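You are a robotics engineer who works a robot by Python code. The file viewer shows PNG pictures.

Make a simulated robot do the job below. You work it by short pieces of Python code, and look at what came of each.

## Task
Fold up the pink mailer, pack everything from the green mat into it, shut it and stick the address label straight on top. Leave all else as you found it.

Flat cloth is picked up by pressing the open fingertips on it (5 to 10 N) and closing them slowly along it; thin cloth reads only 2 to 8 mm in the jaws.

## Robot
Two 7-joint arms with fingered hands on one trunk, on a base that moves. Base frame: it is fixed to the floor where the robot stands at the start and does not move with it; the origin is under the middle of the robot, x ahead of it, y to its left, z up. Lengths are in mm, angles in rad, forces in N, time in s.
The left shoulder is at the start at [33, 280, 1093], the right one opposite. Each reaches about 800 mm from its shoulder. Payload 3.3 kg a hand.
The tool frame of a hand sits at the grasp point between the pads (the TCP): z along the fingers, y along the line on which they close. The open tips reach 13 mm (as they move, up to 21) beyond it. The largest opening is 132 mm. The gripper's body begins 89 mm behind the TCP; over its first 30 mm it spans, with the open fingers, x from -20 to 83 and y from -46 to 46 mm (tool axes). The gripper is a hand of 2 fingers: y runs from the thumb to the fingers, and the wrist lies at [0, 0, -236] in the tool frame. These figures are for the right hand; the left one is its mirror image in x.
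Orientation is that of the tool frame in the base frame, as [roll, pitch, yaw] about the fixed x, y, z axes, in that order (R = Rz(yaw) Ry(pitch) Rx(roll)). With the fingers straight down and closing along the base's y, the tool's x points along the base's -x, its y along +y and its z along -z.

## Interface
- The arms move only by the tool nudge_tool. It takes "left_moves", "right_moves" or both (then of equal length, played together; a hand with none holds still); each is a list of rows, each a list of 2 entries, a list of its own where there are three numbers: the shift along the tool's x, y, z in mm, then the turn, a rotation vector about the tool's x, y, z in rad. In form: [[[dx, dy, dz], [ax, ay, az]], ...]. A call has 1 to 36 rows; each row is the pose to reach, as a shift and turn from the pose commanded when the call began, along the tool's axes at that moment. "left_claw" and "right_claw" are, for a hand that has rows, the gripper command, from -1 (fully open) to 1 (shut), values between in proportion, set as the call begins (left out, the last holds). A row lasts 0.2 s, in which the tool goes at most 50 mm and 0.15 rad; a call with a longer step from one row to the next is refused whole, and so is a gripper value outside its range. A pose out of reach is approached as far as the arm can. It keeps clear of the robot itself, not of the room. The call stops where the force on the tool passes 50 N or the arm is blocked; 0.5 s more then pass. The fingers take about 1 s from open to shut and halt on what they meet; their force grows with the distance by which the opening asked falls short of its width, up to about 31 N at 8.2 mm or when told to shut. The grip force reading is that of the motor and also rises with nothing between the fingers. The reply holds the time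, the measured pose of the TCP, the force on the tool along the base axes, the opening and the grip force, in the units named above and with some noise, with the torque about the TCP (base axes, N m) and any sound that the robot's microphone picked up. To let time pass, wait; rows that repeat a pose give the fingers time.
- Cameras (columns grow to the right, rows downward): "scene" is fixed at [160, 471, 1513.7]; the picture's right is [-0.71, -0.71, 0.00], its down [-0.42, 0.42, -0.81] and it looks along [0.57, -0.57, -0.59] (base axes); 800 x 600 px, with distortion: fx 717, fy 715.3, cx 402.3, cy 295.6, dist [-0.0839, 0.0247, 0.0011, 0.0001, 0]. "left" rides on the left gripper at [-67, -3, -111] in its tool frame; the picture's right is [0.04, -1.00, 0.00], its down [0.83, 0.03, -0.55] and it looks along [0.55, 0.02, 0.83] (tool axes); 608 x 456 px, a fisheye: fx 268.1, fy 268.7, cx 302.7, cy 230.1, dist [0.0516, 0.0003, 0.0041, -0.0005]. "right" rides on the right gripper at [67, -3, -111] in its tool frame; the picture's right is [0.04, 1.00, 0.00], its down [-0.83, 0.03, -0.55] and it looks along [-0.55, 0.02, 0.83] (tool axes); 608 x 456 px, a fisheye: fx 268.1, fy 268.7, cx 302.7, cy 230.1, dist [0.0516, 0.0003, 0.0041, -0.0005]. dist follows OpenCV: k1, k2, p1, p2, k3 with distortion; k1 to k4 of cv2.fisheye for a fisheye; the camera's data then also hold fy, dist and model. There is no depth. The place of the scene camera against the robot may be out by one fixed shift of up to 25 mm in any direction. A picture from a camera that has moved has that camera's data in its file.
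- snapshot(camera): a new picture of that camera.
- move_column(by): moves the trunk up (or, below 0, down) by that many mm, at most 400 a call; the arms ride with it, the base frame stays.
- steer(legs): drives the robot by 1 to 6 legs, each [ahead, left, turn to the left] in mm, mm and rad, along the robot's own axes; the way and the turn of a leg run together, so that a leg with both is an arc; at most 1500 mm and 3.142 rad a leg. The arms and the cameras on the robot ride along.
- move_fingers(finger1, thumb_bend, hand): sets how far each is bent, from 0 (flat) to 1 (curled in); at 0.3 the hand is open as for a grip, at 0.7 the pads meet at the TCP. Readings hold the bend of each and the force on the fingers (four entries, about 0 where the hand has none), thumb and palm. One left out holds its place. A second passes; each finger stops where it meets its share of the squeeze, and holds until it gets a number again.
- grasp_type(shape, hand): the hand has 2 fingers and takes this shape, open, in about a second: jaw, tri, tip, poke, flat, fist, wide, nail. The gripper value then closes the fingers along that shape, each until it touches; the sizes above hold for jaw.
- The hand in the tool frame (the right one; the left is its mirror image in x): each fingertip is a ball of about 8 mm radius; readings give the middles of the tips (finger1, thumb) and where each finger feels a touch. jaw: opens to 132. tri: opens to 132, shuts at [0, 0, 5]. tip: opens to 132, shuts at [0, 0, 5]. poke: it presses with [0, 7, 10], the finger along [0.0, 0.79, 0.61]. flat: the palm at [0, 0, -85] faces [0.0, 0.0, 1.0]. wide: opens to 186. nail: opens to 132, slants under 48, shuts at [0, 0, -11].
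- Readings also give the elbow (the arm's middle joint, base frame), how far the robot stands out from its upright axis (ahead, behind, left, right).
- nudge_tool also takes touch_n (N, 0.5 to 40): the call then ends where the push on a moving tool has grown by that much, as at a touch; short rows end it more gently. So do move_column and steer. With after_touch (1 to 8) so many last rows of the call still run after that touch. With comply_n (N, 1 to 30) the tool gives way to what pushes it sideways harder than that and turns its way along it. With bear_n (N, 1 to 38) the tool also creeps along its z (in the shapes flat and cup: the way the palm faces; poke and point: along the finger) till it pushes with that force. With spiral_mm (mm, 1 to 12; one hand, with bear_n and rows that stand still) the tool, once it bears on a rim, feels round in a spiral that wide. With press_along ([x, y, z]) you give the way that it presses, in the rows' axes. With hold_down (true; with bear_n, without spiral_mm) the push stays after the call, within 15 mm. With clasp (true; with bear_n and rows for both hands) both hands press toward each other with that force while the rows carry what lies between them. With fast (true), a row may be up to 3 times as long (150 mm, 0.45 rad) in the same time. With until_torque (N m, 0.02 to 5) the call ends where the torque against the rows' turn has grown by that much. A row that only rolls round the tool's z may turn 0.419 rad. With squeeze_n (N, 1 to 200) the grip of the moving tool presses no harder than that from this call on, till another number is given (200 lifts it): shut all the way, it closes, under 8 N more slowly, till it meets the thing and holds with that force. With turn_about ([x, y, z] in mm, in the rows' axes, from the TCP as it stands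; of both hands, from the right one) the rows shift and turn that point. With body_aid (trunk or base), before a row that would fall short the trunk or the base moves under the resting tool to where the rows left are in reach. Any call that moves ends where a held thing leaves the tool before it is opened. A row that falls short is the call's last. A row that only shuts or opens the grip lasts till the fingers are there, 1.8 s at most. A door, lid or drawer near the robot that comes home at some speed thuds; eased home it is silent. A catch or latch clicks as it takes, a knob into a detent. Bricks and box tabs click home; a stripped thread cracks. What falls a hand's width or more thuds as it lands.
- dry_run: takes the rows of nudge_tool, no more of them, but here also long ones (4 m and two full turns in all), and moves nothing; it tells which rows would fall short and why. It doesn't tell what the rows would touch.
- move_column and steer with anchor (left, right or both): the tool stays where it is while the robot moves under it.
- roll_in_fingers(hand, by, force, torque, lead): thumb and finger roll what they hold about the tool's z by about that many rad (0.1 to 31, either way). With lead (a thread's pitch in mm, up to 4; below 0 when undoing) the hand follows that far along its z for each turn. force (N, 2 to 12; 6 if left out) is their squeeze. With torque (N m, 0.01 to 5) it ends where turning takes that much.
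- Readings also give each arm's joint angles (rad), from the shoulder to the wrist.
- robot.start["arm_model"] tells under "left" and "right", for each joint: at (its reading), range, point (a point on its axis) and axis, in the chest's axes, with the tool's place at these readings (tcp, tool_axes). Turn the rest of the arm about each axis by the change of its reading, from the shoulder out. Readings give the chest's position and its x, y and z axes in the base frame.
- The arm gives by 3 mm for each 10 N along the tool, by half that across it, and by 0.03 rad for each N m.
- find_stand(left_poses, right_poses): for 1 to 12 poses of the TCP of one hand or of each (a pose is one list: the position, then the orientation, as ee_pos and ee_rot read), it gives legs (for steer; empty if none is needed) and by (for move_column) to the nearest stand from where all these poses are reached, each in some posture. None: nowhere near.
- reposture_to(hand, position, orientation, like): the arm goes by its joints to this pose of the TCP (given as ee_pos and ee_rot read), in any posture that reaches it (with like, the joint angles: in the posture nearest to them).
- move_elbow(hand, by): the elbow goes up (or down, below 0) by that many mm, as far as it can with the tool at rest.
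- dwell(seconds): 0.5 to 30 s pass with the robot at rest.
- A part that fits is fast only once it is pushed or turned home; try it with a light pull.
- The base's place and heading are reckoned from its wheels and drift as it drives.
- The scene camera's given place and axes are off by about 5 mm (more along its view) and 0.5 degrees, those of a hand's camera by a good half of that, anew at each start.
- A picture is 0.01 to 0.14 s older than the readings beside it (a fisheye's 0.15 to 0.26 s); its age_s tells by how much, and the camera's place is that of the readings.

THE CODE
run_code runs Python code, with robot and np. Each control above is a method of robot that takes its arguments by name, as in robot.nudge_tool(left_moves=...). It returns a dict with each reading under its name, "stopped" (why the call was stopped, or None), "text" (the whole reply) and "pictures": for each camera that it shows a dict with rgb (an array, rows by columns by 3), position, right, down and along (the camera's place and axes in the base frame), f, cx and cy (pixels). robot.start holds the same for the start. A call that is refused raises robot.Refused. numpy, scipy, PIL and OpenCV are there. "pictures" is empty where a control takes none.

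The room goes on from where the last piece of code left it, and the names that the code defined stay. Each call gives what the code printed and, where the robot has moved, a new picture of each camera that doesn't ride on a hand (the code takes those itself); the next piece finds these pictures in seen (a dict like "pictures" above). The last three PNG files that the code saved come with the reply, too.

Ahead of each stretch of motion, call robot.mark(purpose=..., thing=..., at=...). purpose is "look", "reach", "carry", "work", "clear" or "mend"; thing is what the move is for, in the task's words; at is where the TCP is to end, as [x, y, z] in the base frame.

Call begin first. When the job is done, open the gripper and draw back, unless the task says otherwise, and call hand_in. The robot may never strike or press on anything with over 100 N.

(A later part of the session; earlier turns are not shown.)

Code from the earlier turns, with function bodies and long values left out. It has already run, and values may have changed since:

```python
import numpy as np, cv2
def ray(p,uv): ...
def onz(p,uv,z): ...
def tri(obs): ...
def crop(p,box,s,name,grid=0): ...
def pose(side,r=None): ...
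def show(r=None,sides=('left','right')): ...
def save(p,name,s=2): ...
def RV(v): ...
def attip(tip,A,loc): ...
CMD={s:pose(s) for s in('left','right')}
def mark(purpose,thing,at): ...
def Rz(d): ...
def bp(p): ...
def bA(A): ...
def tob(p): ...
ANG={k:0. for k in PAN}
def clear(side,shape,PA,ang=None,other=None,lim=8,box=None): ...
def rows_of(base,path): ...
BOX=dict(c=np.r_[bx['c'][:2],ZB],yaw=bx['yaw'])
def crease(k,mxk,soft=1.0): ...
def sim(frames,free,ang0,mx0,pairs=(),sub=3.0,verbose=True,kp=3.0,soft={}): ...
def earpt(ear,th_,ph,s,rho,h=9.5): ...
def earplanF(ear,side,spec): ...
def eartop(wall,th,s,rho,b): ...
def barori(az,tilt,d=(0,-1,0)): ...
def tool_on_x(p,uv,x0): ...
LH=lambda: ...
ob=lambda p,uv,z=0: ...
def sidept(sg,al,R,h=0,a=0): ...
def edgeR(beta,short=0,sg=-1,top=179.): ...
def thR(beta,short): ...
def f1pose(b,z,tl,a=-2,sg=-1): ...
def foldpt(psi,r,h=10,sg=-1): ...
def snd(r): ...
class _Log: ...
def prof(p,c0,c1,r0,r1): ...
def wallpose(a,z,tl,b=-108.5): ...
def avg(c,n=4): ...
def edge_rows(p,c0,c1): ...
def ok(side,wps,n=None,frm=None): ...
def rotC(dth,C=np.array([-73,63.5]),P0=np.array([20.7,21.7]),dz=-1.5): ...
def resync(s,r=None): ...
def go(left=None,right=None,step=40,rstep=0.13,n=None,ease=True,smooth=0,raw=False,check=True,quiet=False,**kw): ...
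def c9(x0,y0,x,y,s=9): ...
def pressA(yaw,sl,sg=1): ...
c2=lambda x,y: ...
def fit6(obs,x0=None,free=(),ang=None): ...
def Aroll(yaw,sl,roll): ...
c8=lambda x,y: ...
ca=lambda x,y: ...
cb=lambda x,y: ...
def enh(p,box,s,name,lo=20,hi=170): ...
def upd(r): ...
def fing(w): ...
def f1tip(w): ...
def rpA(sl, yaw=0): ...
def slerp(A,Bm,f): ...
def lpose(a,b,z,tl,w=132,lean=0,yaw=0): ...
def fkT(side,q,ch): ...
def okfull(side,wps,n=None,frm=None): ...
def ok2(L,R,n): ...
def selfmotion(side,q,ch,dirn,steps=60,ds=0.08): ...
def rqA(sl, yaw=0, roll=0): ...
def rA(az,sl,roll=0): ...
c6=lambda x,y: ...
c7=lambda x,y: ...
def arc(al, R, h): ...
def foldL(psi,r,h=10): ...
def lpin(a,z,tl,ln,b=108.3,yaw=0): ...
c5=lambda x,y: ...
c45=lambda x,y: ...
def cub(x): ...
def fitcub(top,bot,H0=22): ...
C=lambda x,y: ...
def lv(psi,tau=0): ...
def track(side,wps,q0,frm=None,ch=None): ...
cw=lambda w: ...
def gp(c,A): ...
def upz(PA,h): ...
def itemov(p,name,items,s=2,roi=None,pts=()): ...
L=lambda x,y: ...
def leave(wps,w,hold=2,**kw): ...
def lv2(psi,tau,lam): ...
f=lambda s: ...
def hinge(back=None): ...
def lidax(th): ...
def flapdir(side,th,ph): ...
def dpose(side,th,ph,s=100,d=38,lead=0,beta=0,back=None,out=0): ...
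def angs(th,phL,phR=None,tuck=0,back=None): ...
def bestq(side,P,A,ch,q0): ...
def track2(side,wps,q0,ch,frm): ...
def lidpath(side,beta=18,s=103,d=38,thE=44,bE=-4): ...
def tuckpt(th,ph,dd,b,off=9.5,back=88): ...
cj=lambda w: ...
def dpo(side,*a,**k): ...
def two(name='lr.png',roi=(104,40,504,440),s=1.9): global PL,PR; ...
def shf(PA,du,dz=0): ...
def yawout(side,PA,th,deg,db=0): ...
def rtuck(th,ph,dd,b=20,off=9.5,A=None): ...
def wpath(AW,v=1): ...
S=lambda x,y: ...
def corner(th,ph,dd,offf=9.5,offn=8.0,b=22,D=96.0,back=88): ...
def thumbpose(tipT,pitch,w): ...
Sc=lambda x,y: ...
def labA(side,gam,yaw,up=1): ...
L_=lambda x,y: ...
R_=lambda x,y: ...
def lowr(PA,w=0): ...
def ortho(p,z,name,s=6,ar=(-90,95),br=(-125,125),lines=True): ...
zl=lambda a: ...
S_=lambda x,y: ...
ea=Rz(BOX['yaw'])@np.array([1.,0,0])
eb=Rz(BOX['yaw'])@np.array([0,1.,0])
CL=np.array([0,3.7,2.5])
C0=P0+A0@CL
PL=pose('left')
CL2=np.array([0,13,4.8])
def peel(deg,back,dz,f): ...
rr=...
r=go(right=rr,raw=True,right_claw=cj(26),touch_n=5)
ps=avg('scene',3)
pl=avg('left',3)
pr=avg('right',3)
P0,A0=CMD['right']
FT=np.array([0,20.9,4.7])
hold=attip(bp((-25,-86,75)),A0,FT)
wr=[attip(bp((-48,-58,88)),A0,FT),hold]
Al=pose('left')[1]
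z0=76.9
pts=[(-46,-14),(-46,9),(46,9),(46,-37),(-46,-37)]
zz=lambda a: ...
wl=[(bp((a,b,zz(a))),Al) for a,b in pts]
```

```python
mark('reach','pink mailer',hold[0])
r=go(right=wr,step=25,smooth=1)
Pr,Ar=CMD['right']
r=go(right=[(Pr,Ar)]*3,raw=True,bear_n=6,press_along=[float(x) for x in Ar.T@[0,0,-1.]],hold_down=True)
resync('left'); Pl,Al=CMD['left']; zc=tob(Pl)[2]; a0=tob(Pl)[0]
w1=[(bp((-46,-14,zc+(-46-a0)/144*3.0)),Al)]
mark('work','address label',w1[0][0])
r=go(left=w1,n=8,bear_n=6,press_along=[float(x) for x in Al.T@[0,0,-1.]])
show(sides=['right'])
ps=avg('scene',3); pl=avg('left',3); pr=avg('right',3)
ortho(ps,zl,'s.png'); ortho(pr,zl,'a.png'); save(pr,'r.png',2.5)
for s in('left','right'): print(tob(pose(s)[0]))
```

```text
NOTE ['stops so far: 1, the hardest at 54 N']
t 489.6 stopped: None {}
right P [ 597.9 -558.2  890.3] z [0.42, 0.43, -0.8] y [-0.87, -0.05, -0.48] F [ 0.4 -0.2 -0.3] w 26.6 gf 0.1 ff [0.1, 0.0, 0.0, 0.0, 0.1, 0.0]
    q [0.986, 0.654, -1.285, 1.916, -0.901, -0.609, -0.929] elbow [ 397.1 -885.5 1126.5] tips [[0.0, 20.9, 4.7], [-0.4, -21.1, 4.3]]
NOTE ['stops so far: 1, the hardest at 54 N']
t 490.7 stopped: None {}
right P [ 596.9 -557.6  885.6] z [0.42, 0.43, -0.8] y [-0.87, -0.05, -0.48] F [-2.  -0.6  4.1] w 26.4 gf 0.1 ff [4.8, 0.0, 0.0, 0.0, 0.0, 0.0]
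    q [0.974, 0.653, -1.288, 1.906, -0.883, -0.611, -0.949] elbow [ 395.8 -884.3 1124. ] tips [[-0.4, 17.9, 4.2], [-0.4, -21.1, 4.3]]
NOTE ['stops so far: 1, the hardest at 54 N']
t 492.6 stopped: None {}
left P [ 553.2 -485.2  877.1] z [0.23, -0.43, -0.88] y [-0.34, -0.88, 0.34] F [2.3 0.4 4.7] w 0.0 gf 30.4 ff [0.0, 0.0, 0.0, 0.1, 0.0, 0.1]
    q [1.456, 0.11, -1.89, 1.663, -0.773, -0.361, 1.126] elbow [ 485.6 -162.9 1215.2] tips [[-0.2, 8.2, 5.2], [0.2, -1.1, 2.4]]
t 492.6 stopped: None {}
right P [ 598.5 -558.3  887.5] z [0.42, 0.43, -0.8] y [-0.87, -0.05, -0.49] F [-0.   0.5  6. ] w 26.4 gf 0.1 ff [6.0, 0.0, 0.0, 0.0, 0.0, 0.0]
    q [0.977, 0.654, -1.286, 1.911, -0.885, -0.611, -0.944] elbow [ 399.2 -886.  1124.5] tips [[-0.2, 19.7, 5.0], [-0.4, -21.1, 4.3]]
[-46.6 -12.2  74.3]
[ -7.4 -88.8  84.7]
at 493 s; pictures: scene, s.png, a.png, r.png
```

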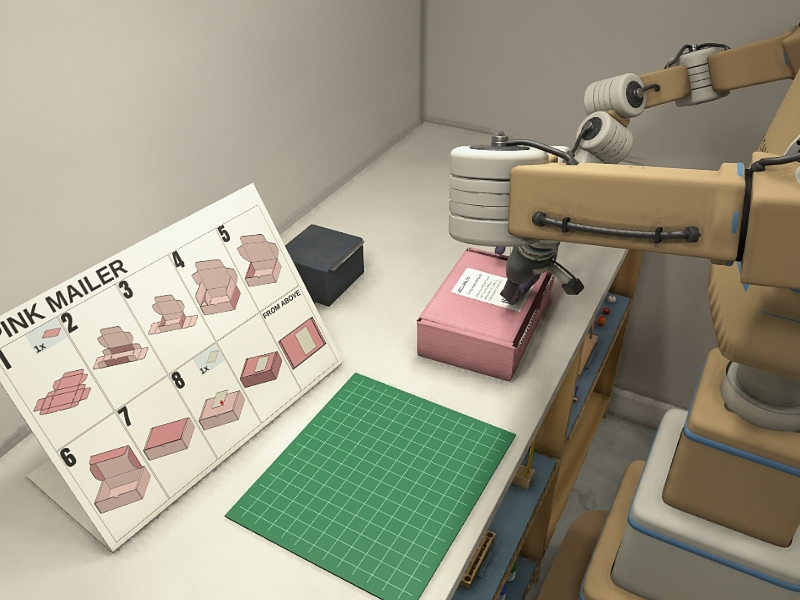

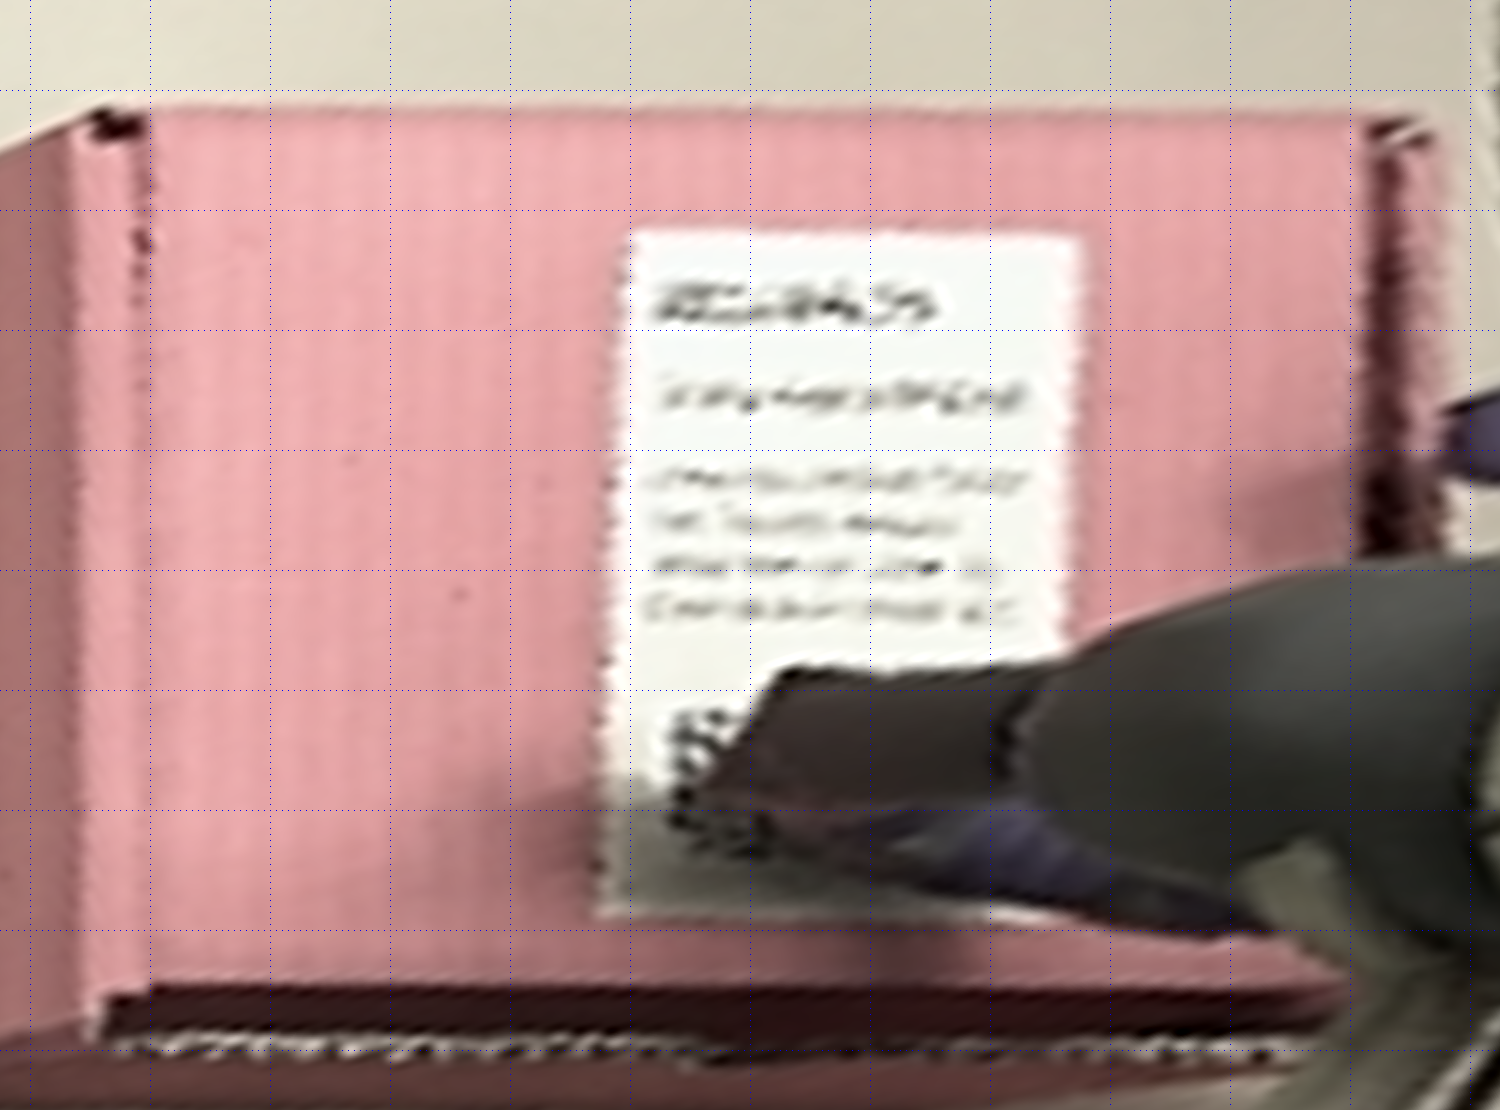

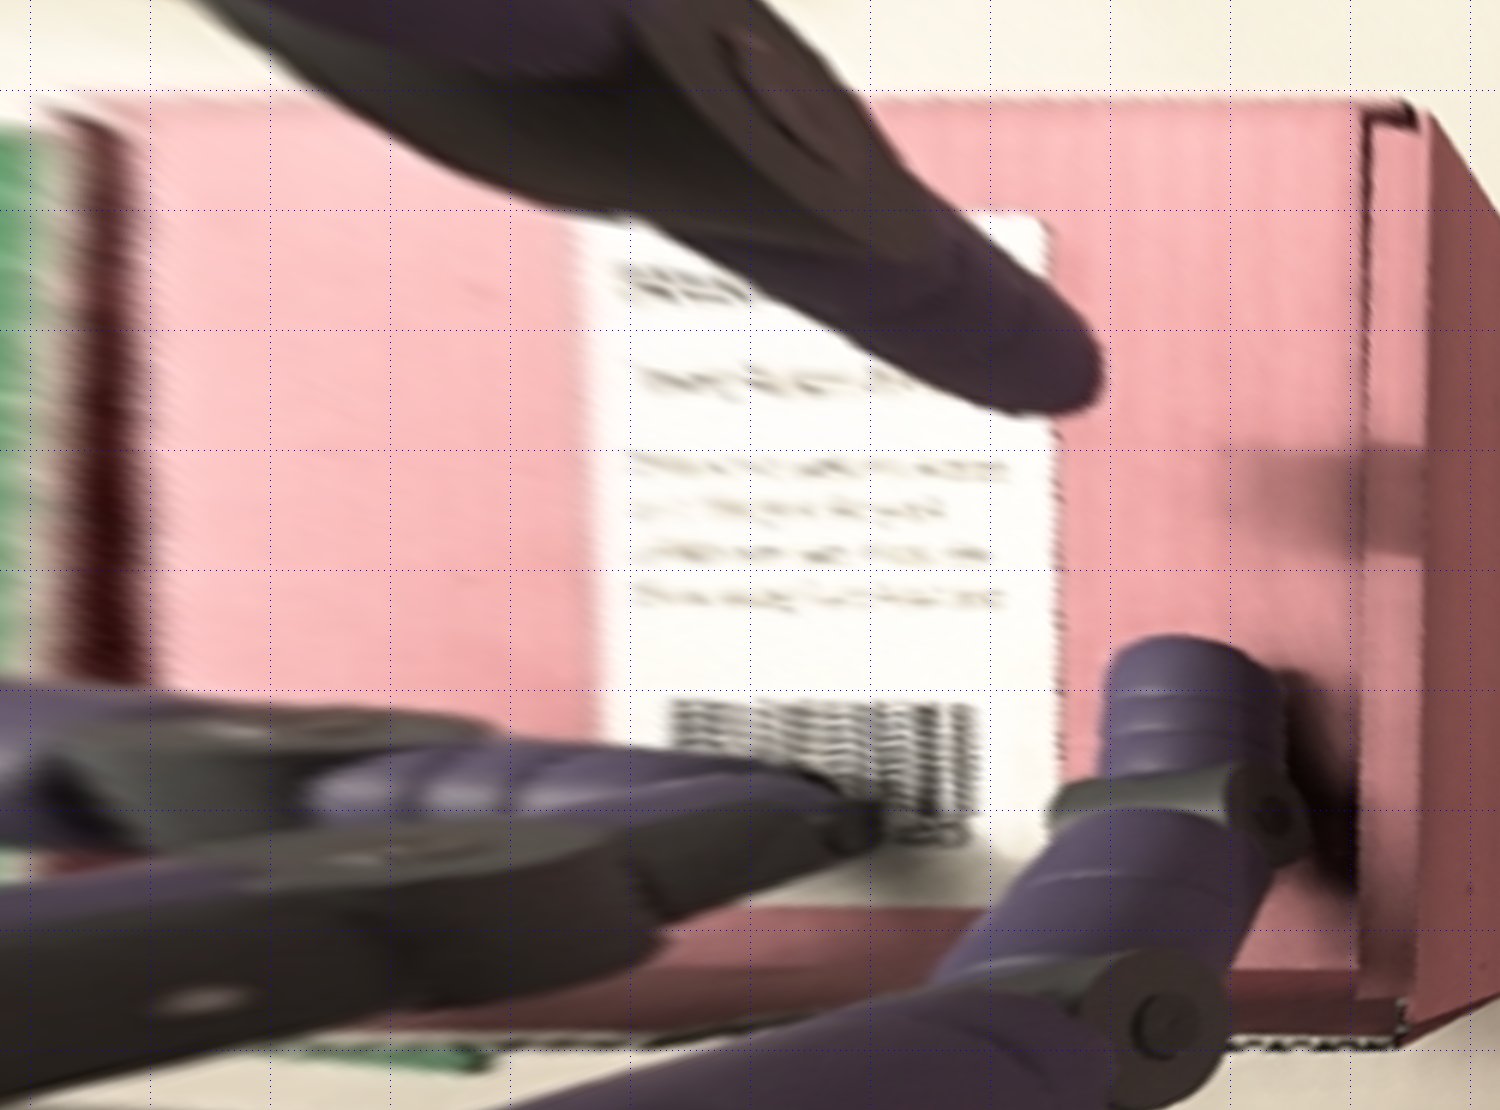

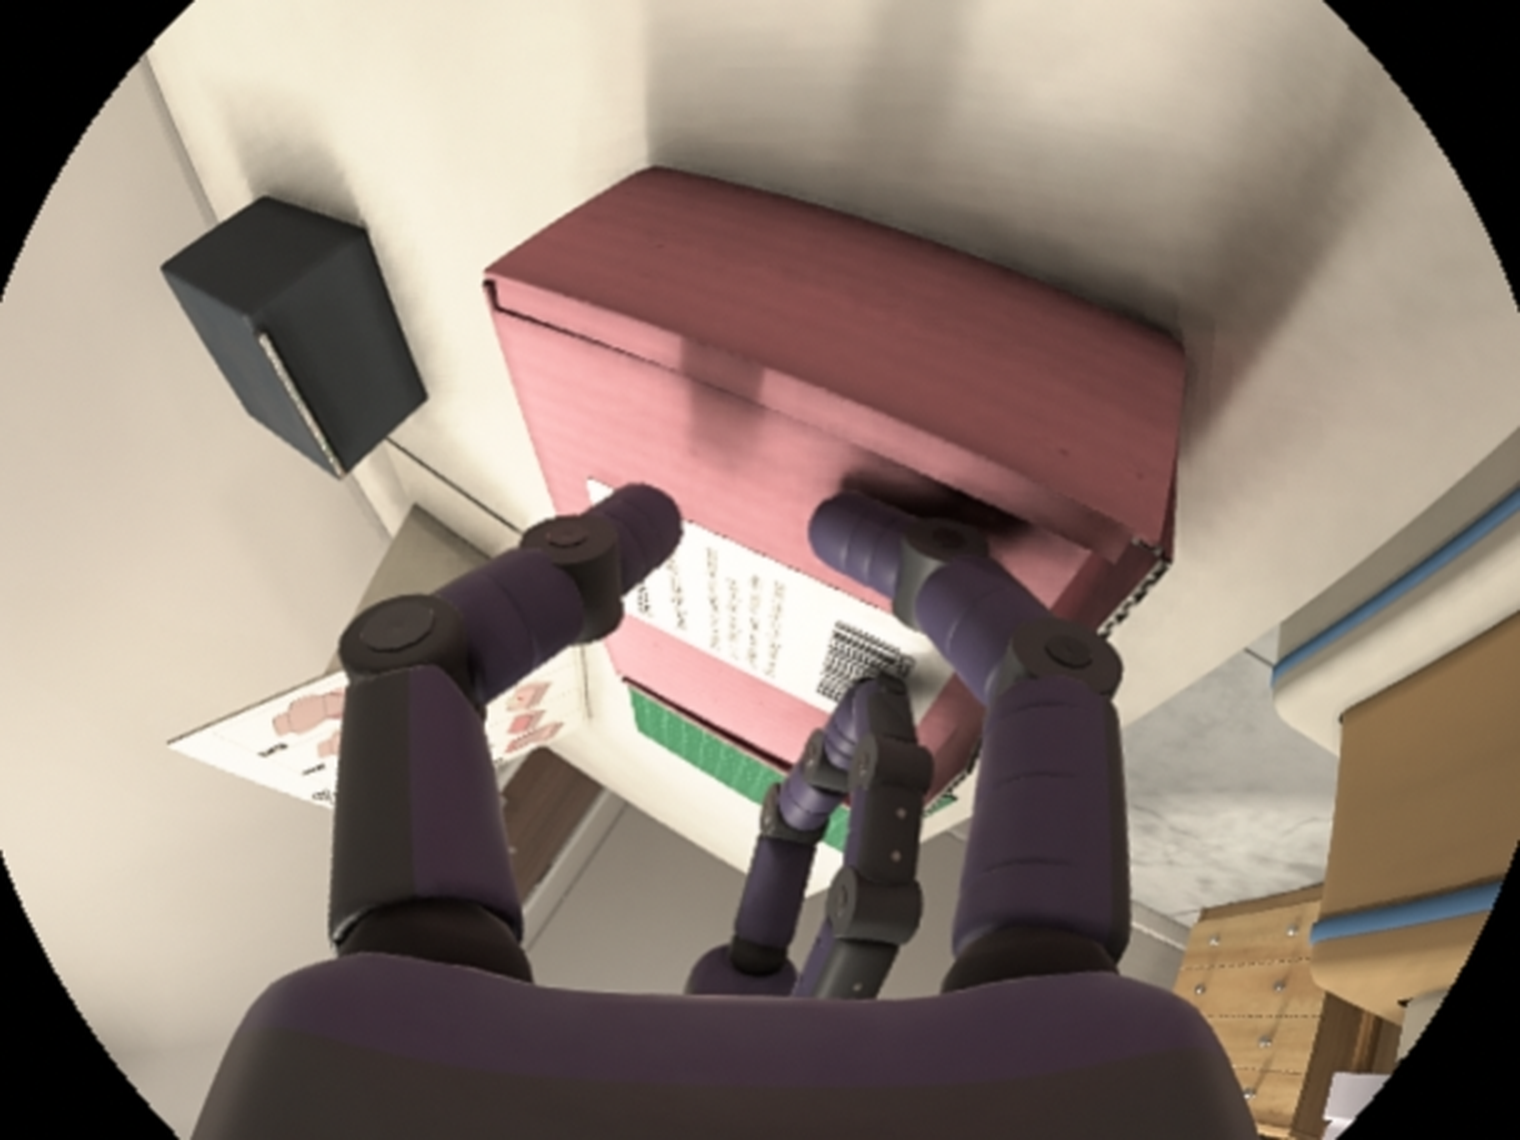

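```python
resync('left'); Pl,Al=CMD['left']; zc=tob(Pl)[2]; a0=tob(Pl)[0]
zq=lambda a:zc+(a-a0)/144*3.0
w2=[(bp((a,b,zq(a))),Al) for a,b in ((-46,-38),(46,-38),(46,8),(-46,8))]
mark('work','address label',w2[-1][0])
r=go(left=w2,n=20,bear_n=6,press_along=[float(x) for x in Al.T@[0,0,-1.]])
show(sides=['right'])
ps=avg('scene',3); pl=avg('left',3); pr=avg('right',3)
ortho(ps,zl,'s.png'); save(pl,'l.png',2.5); save(pr,'r.png',2.5)
for s in('left','right'): print(tob(pose(s)[0]))
```

```text
NOTE ['stops so far: 1, the hardest at 54 N']
t 497.0 stopped: None {}
left P [ 553.  -466.1  877.7] z [0.22, -0.43, -0.88] y [-0.34, -0.88, 0.34] F [ 0.  -1.3  4.7] w 0.0 gf 31.4 ff [0.0, 0.0, 0.1, 0.1, 0.0, 0.1]
    q [1.419, 0.194, -1.838, 1.723, -0.808, -0.393, 1.079] elbow [ 484.7 -141.2 1205.6] tips [[-0.2, 8.2, 5.2], [0.2, -1.1, 2.4]]
t 497.0 stopped: None {}
right P [ 599.2 -557.5  887.2] z [0.42, 0.43, -0.8] y [-0.87, -0.05, -0.49] F [ 1.1 -1.4  7. ] w 27.2 gf 0.1 ff [6.4, 0.0, 0.0, 0.0, 0.0, 0.0]
    q [0.979, 0.653, -1.285, 1.911, -0.887, -0.613, -0.942] elbow [ 399.9 -885.8 1125.3] tips [[-0.3, 21.1, 4.6], [-0.4, -21.1, 4.3]]
[-45.2   6.8  74.9]
[ -6.5 -88.   84.4]
at 497 s; pictures: scene, s.png, l.png, r.png
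```

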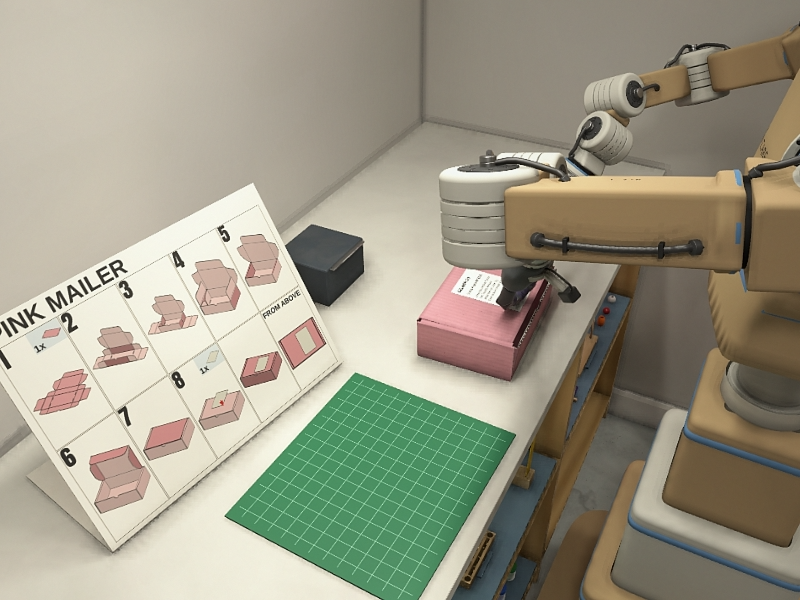

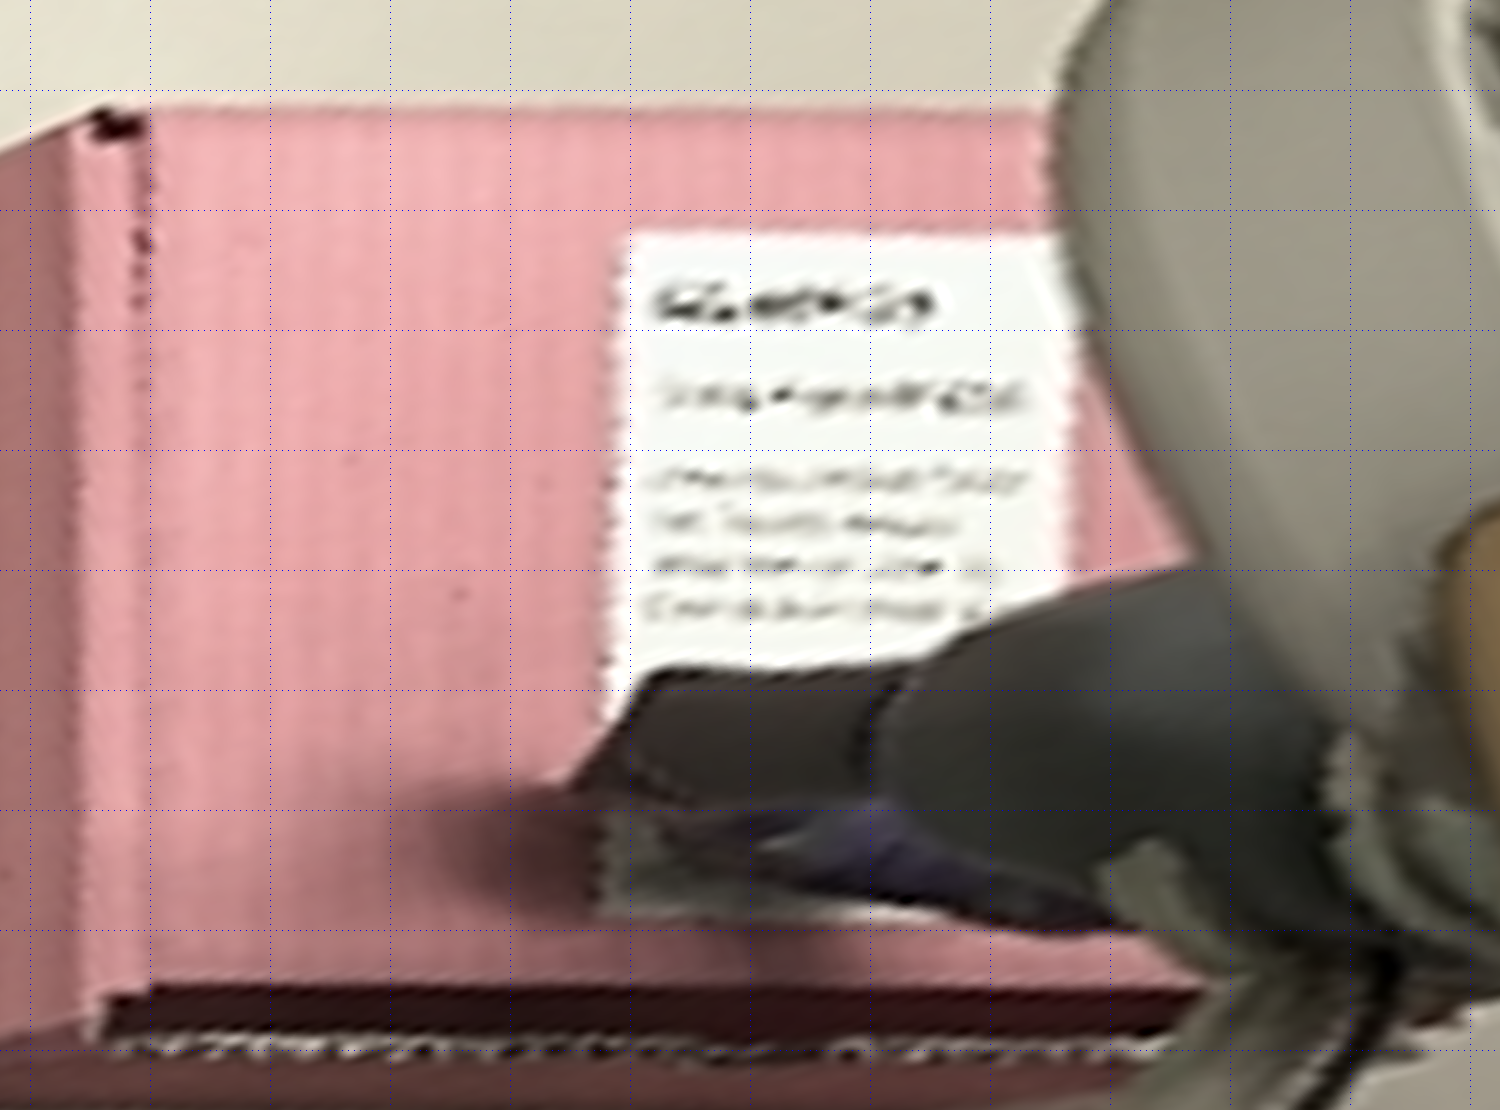

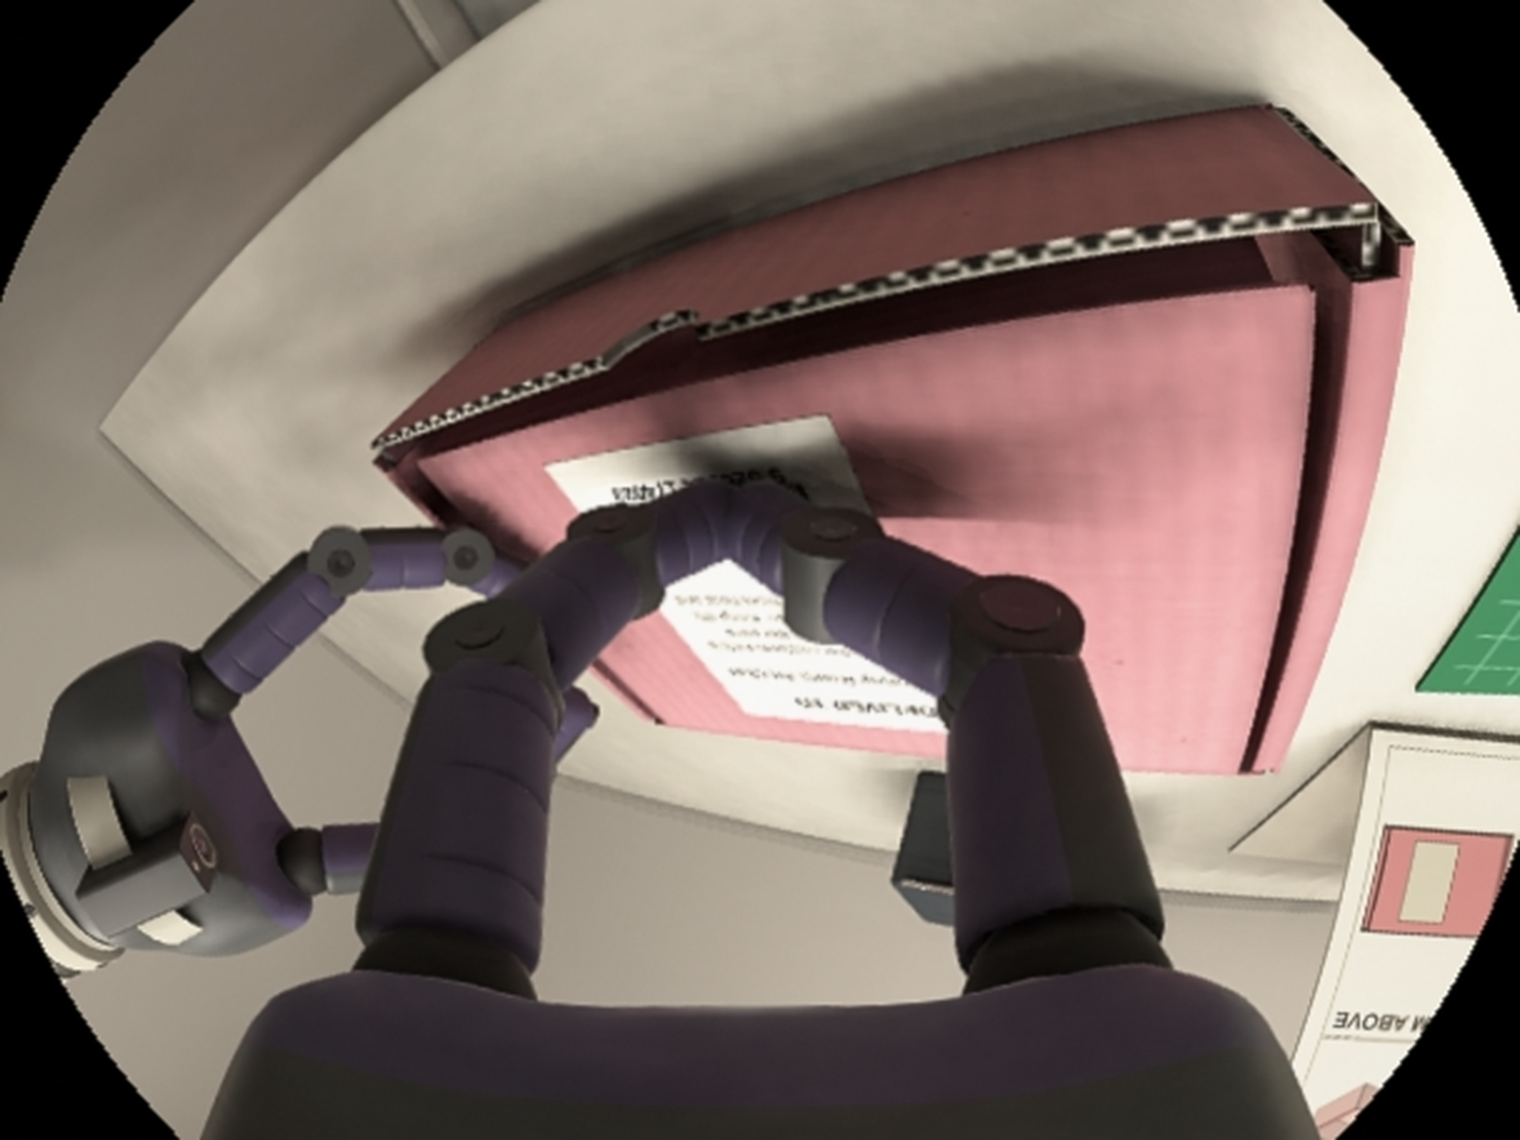

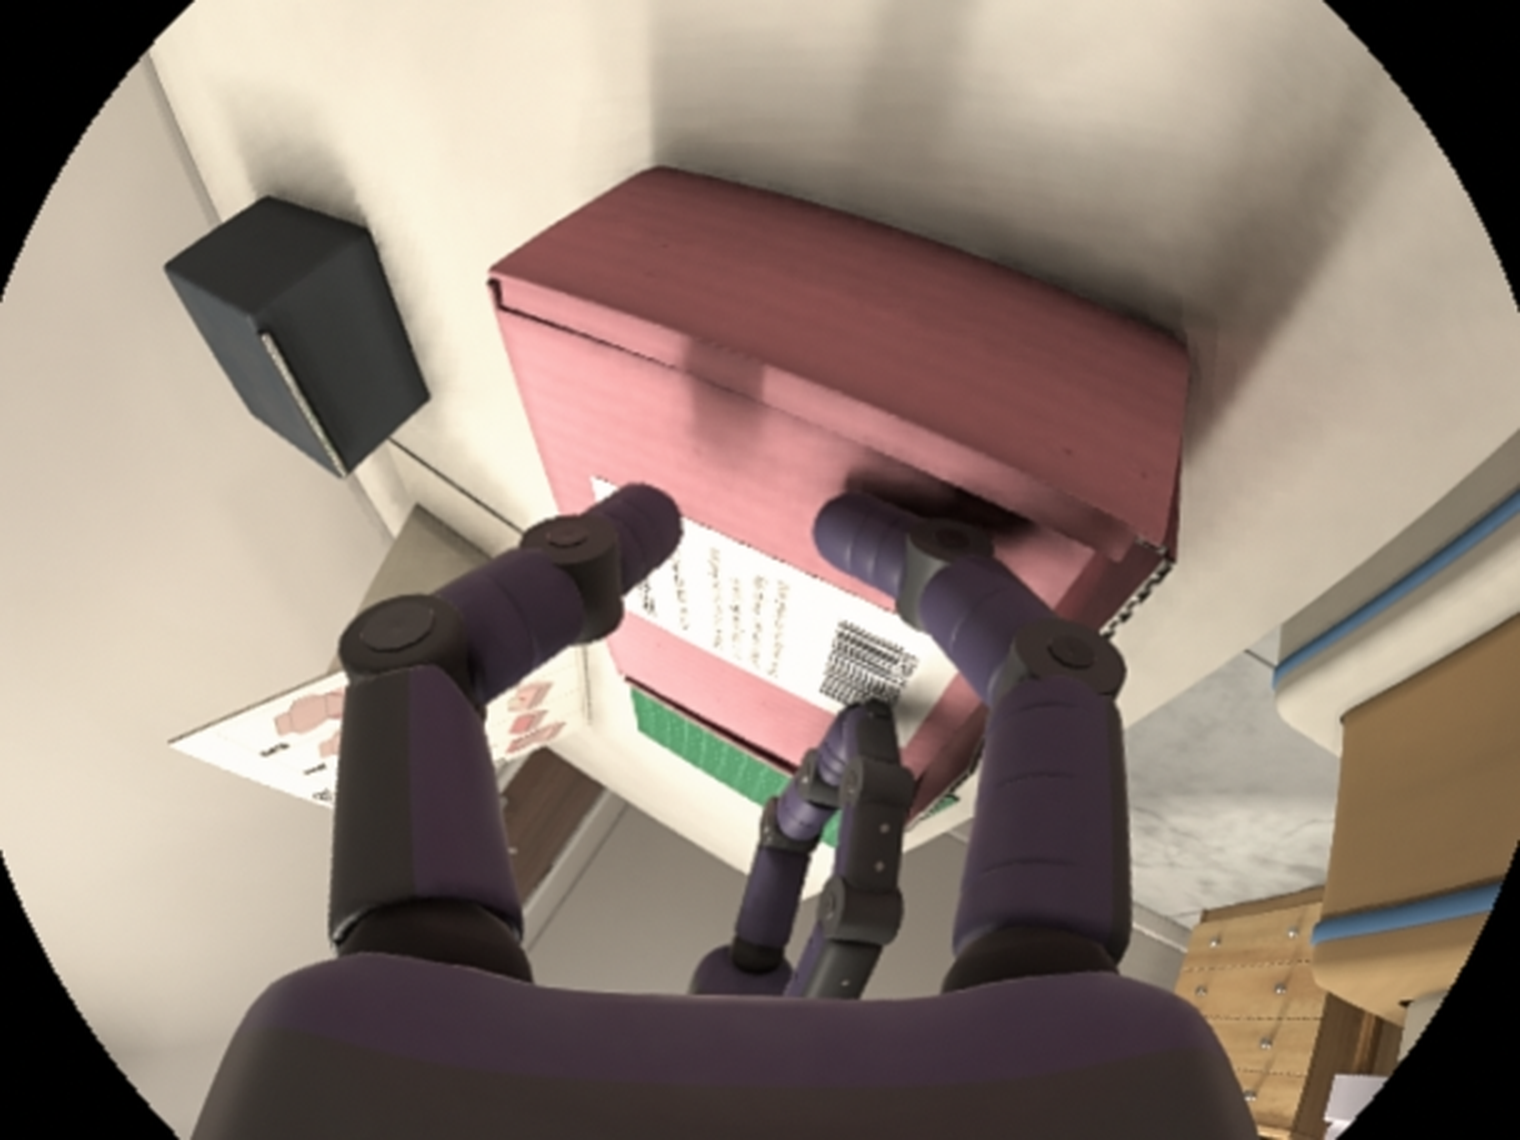

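```python
crop(ps,(495,325,545,390),16,'s.png'); crop(pl,(480,25,590,135),10,'l.png'); crop(pr,(420,115,500,270),8,'r.png')
print(ANG)
```

```text
{'base': 0.0, 'front': np.float64(85.64114158128147), 'back': 88, 'lid': 93, 'tuck': 86, 'feL': 90, 'beL': 90, 'outL': 90, 'topL': 90, 'inL': 90, 'dustL': 88, 'feR': 90, 'beR': 90, 'outR': 90, 'topR': 90, 'inR': 90, 'dustR': 88}
at 497 s; pictures: s.png, l.png, r.png
```

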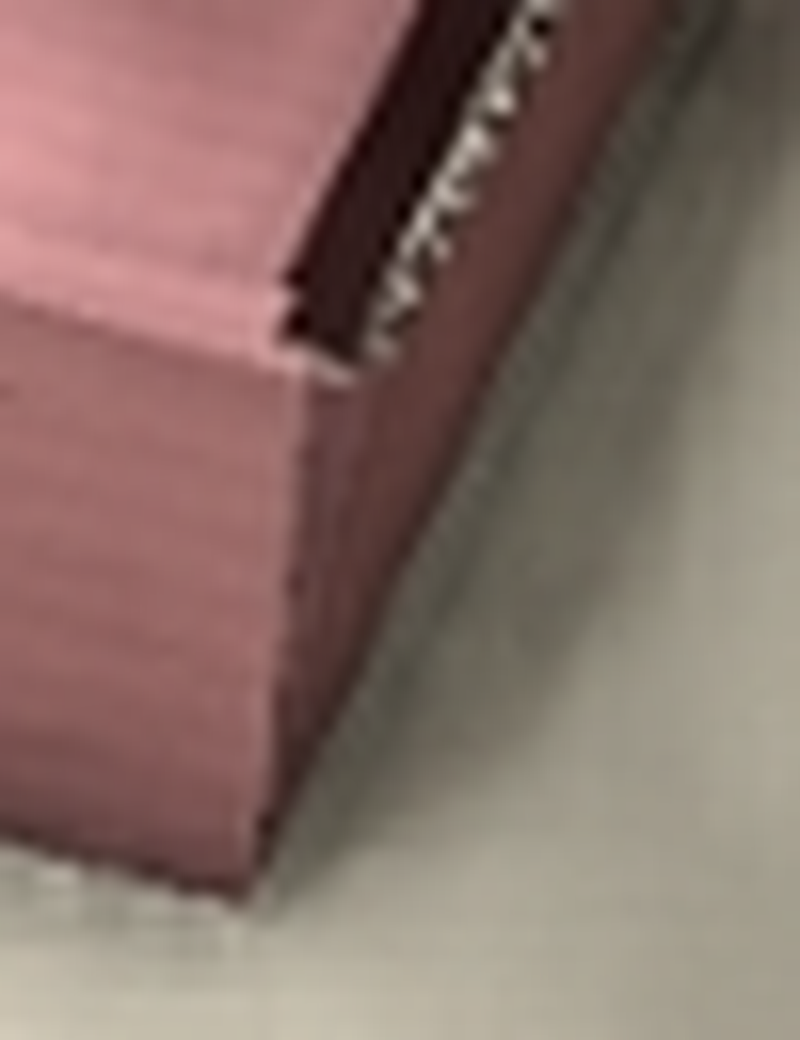

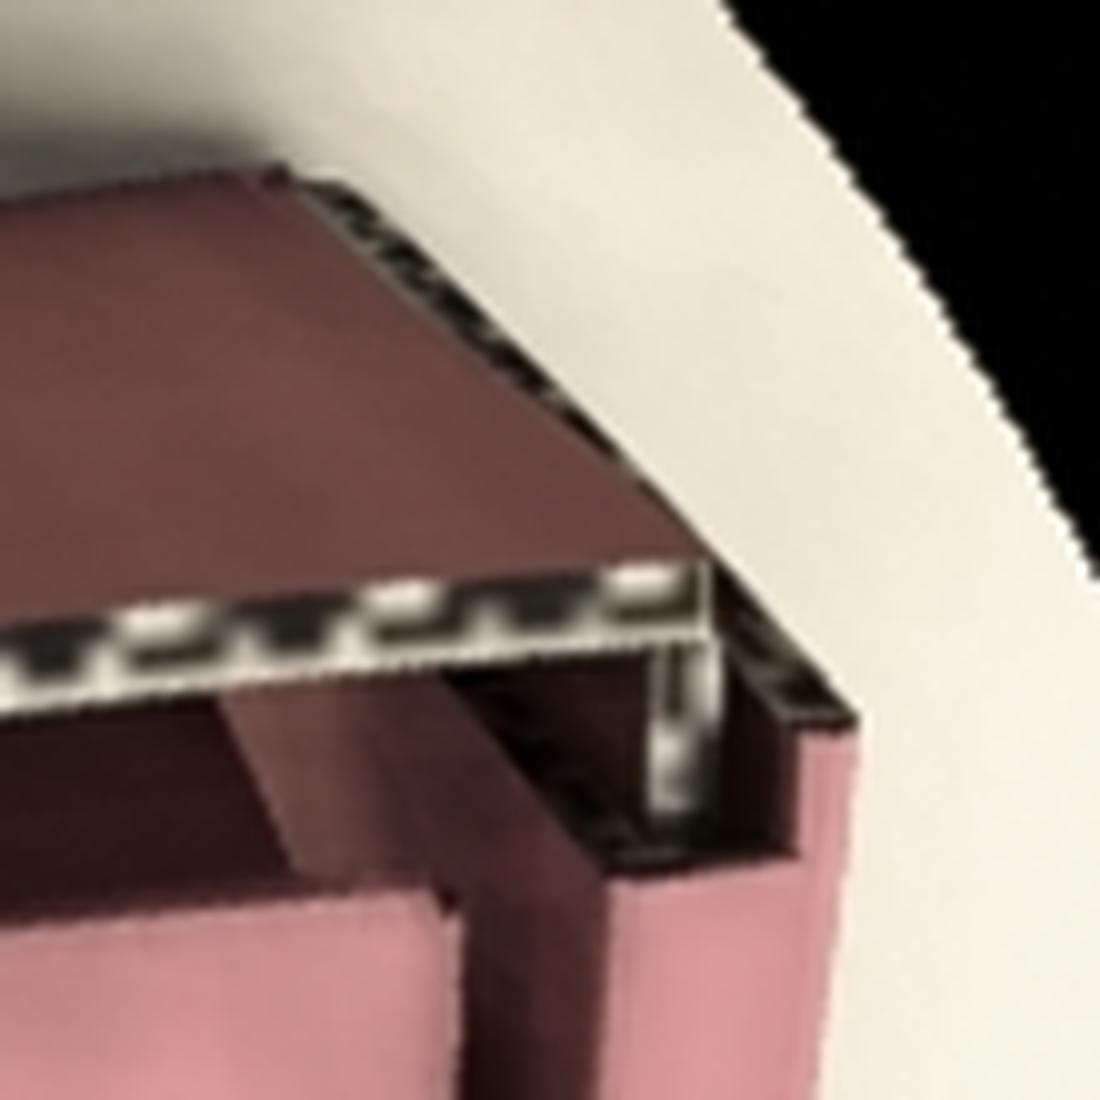

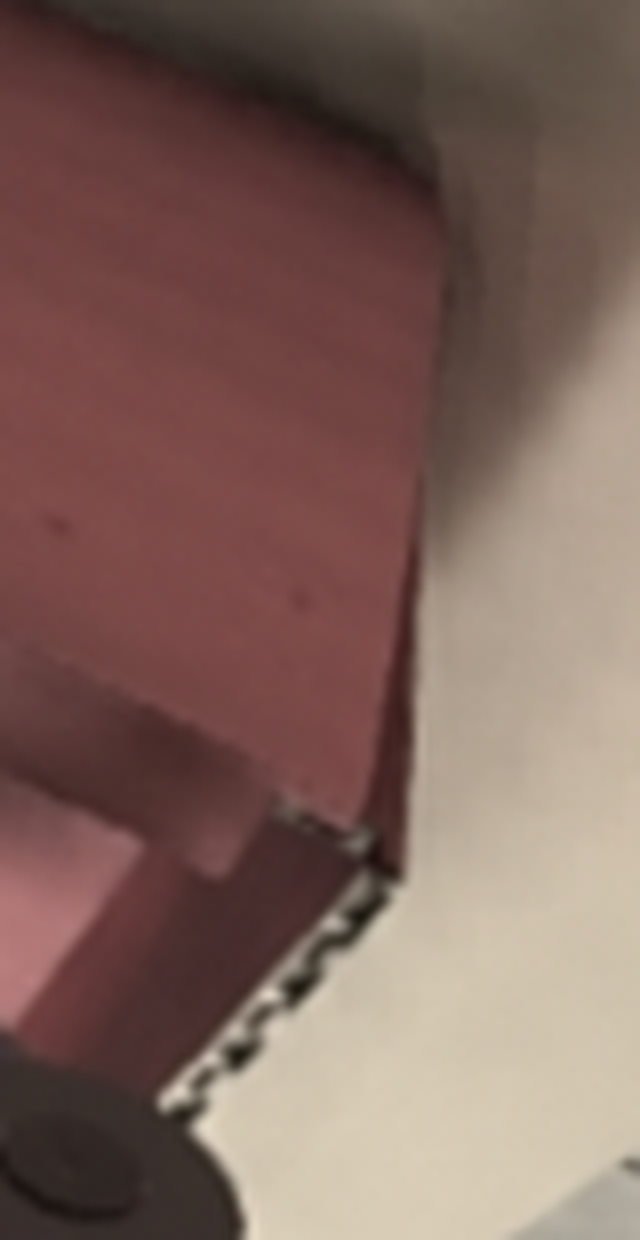

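```python
L_=lambda x,y:c9(480,25,x,y,10); S_=lambda x,y:c9(495,325,x,y,16); R_=lambda x,y:c9(420,115,x,y,8)
def onb(p,uv,b):
    d=Rz(BOX['yaw']).T@ray(p,uv)[0]; o=tob(p['position']); return o+d*(b-o[1])/d[1]
top=tri([(pl,L_(712,562)),(ps,S_(368,385))]); print('front top outer corner',tob(top[0]),top[1])
so=tri([(pl,L_(860,722)),(ps,S_(303,372))]); print('side top corner',tob(so[0]),so[1])
b=tob(top[0])[1]
print('front wall edge L',[onb(pl,L_(*q),b) for q in ((712,562),(500,365),(288,165))])
b2=tob(so[0])[1]
print('side wall end L',[onb(pl,L_(*q),b2) for q in ((860,722),(600,430),(345,182))])
print('bottom edge on table',[tob(onz(pl,L_(*q),803)[0]) for q in ((288,165),(0,205))])
print('right side',[onb(pr,R_(*q),-113) for q in ((352,822),(445,230))],[onb(pr,R_(*q),-109) for q in ((405,875),(420,500))])
```

```text
front top outer corner [-81.4 109.3  60.3] [1.8, 1.8]
side top corner [-76.7 113.4  63.1] [2.2, 2.2]
front wall edge L [array([-83.3, 109.3,  60.2]), array([-81.9, 109.3,  38.4]), array([-81.1, 109.3,   7.4])]
side wall end L [array([-79. , 113.4,  62.9]), array([-78.8, 113.4,  37.6]), array([-78.2, 113.4,   1.6])]
bottom edge on table [array([-79. , 111. ,   0.2]), array([-79. ,  96.5,   0.2])]
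right side [array([ -76.3, -113. ,   63.4]), array([ -76.6, -113. ,    2. ])] [array([ -81.6, -109. ,   61. ]), array([ -78.7, -109. ,   28.7])]
at 497 s; pictures: none, as the robot has not moved
```

```python
resync('left'); resync('right')
Pl,Al=CMD['left']; Pr,Ar=CMD['right']
l1=(Pl+[-2,6,30],Al); r1=(Pr+[-3,-6,28],Ar)
l2=[(Pl+[-8,50,85],Al),(np.array([530,-300,1000.]),Al)]; r2=[(Pr+[-20,-45,80],Ar),(np.array([545,-680,1000.]),Ar)]
print(robot.dry_run(left_moves=rows_of(CMD['left'],[l1]+l2),right_moves=rows_of(CMD['right'],[r1]+r2))['text'])
```

```text
every row is in reach
left fingertips at the last pose, as now bent (base frame): [[595.0, -139.0, 998.0], [595.0, -129.0, 997.0]]
right fingertips at the last pose, as now bent (base frame): [[705.0, -493.0, 986.0], [739.0, -480.0, 1007.0]]
at 497 s; pictures: scene
```

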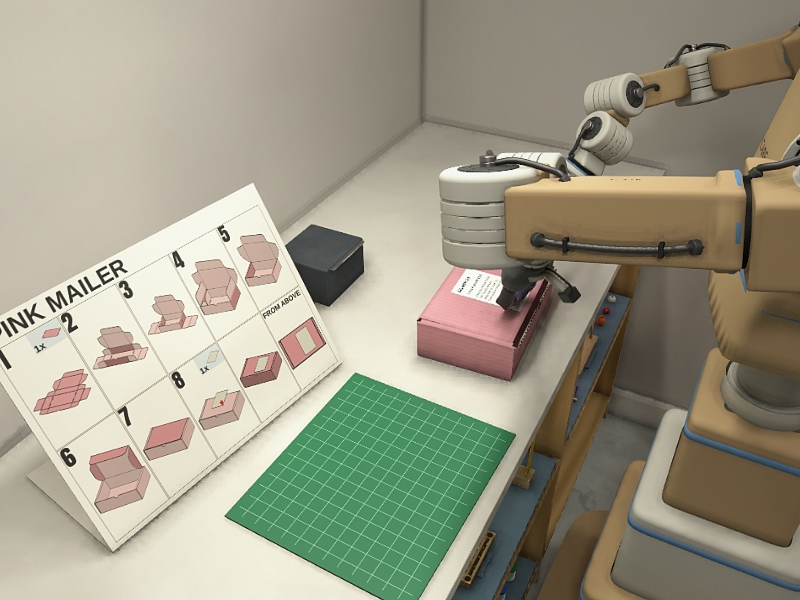

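```python
mark('clear','pink mailer',l2[-1][0])
r=go(left=[l1],right=[r1],n=2,quiet=True)
r=go(left=l2,right=r2,step=36,smooth=2,left_claw=-1,right_claw=-1)
ps=avg('scene',3); pl=avg('left',3); pr=avg('right',3)
ortho(pl,zl,'a.png'); save(pl,'l.png',2.5); save(pr,'r.png',2.5)
```

```text
NOTE ['stops so far: 1, the hardest at 54 N']
NOTE ['stops so far: 1, the hardest at 54 N']
t 499.9 stopped: None {}
left P [ 528.7 -299.3 1000.1] z [0.22, -0.42, -0.88] y [-0.34, -0.88, 0.34] F [ 0.3 -0.3  0.3] w 185.7 gf 0.0 ff [0.0, 0.0, 0.0, 0.0, 0.0, 0.0]
    q [1.742, 0.822, -1.716, 2.285, -1.012, -0.122, 1.145] elbow [ 414.4   27.2 1289.2] tips [[-0.2, 101.7, -12.4], [0.2, -103.0, -14.8]]
right P [ 544.7 -681.2 1001.7] z [0.42, 0.43, -0.8] y [-0.87, -0.05, -0.48] F [ 0.6 -0.1 -0.4] w 132.0 gf 0.1 ff [0.1, 0.1, 0.1, 0.1, 0.0, 0.0]
    q [1.157, 1.164, -1.073, 2.358, -1.138, -0.244, -0.681] elbow [ 320.2 -987.  1211.6] tips [[-0.2, 73.9, 4.9], [0.1, -75.2, 4.8]]
at 500 s; pictures: scene, a.png, l.png, r.png
```

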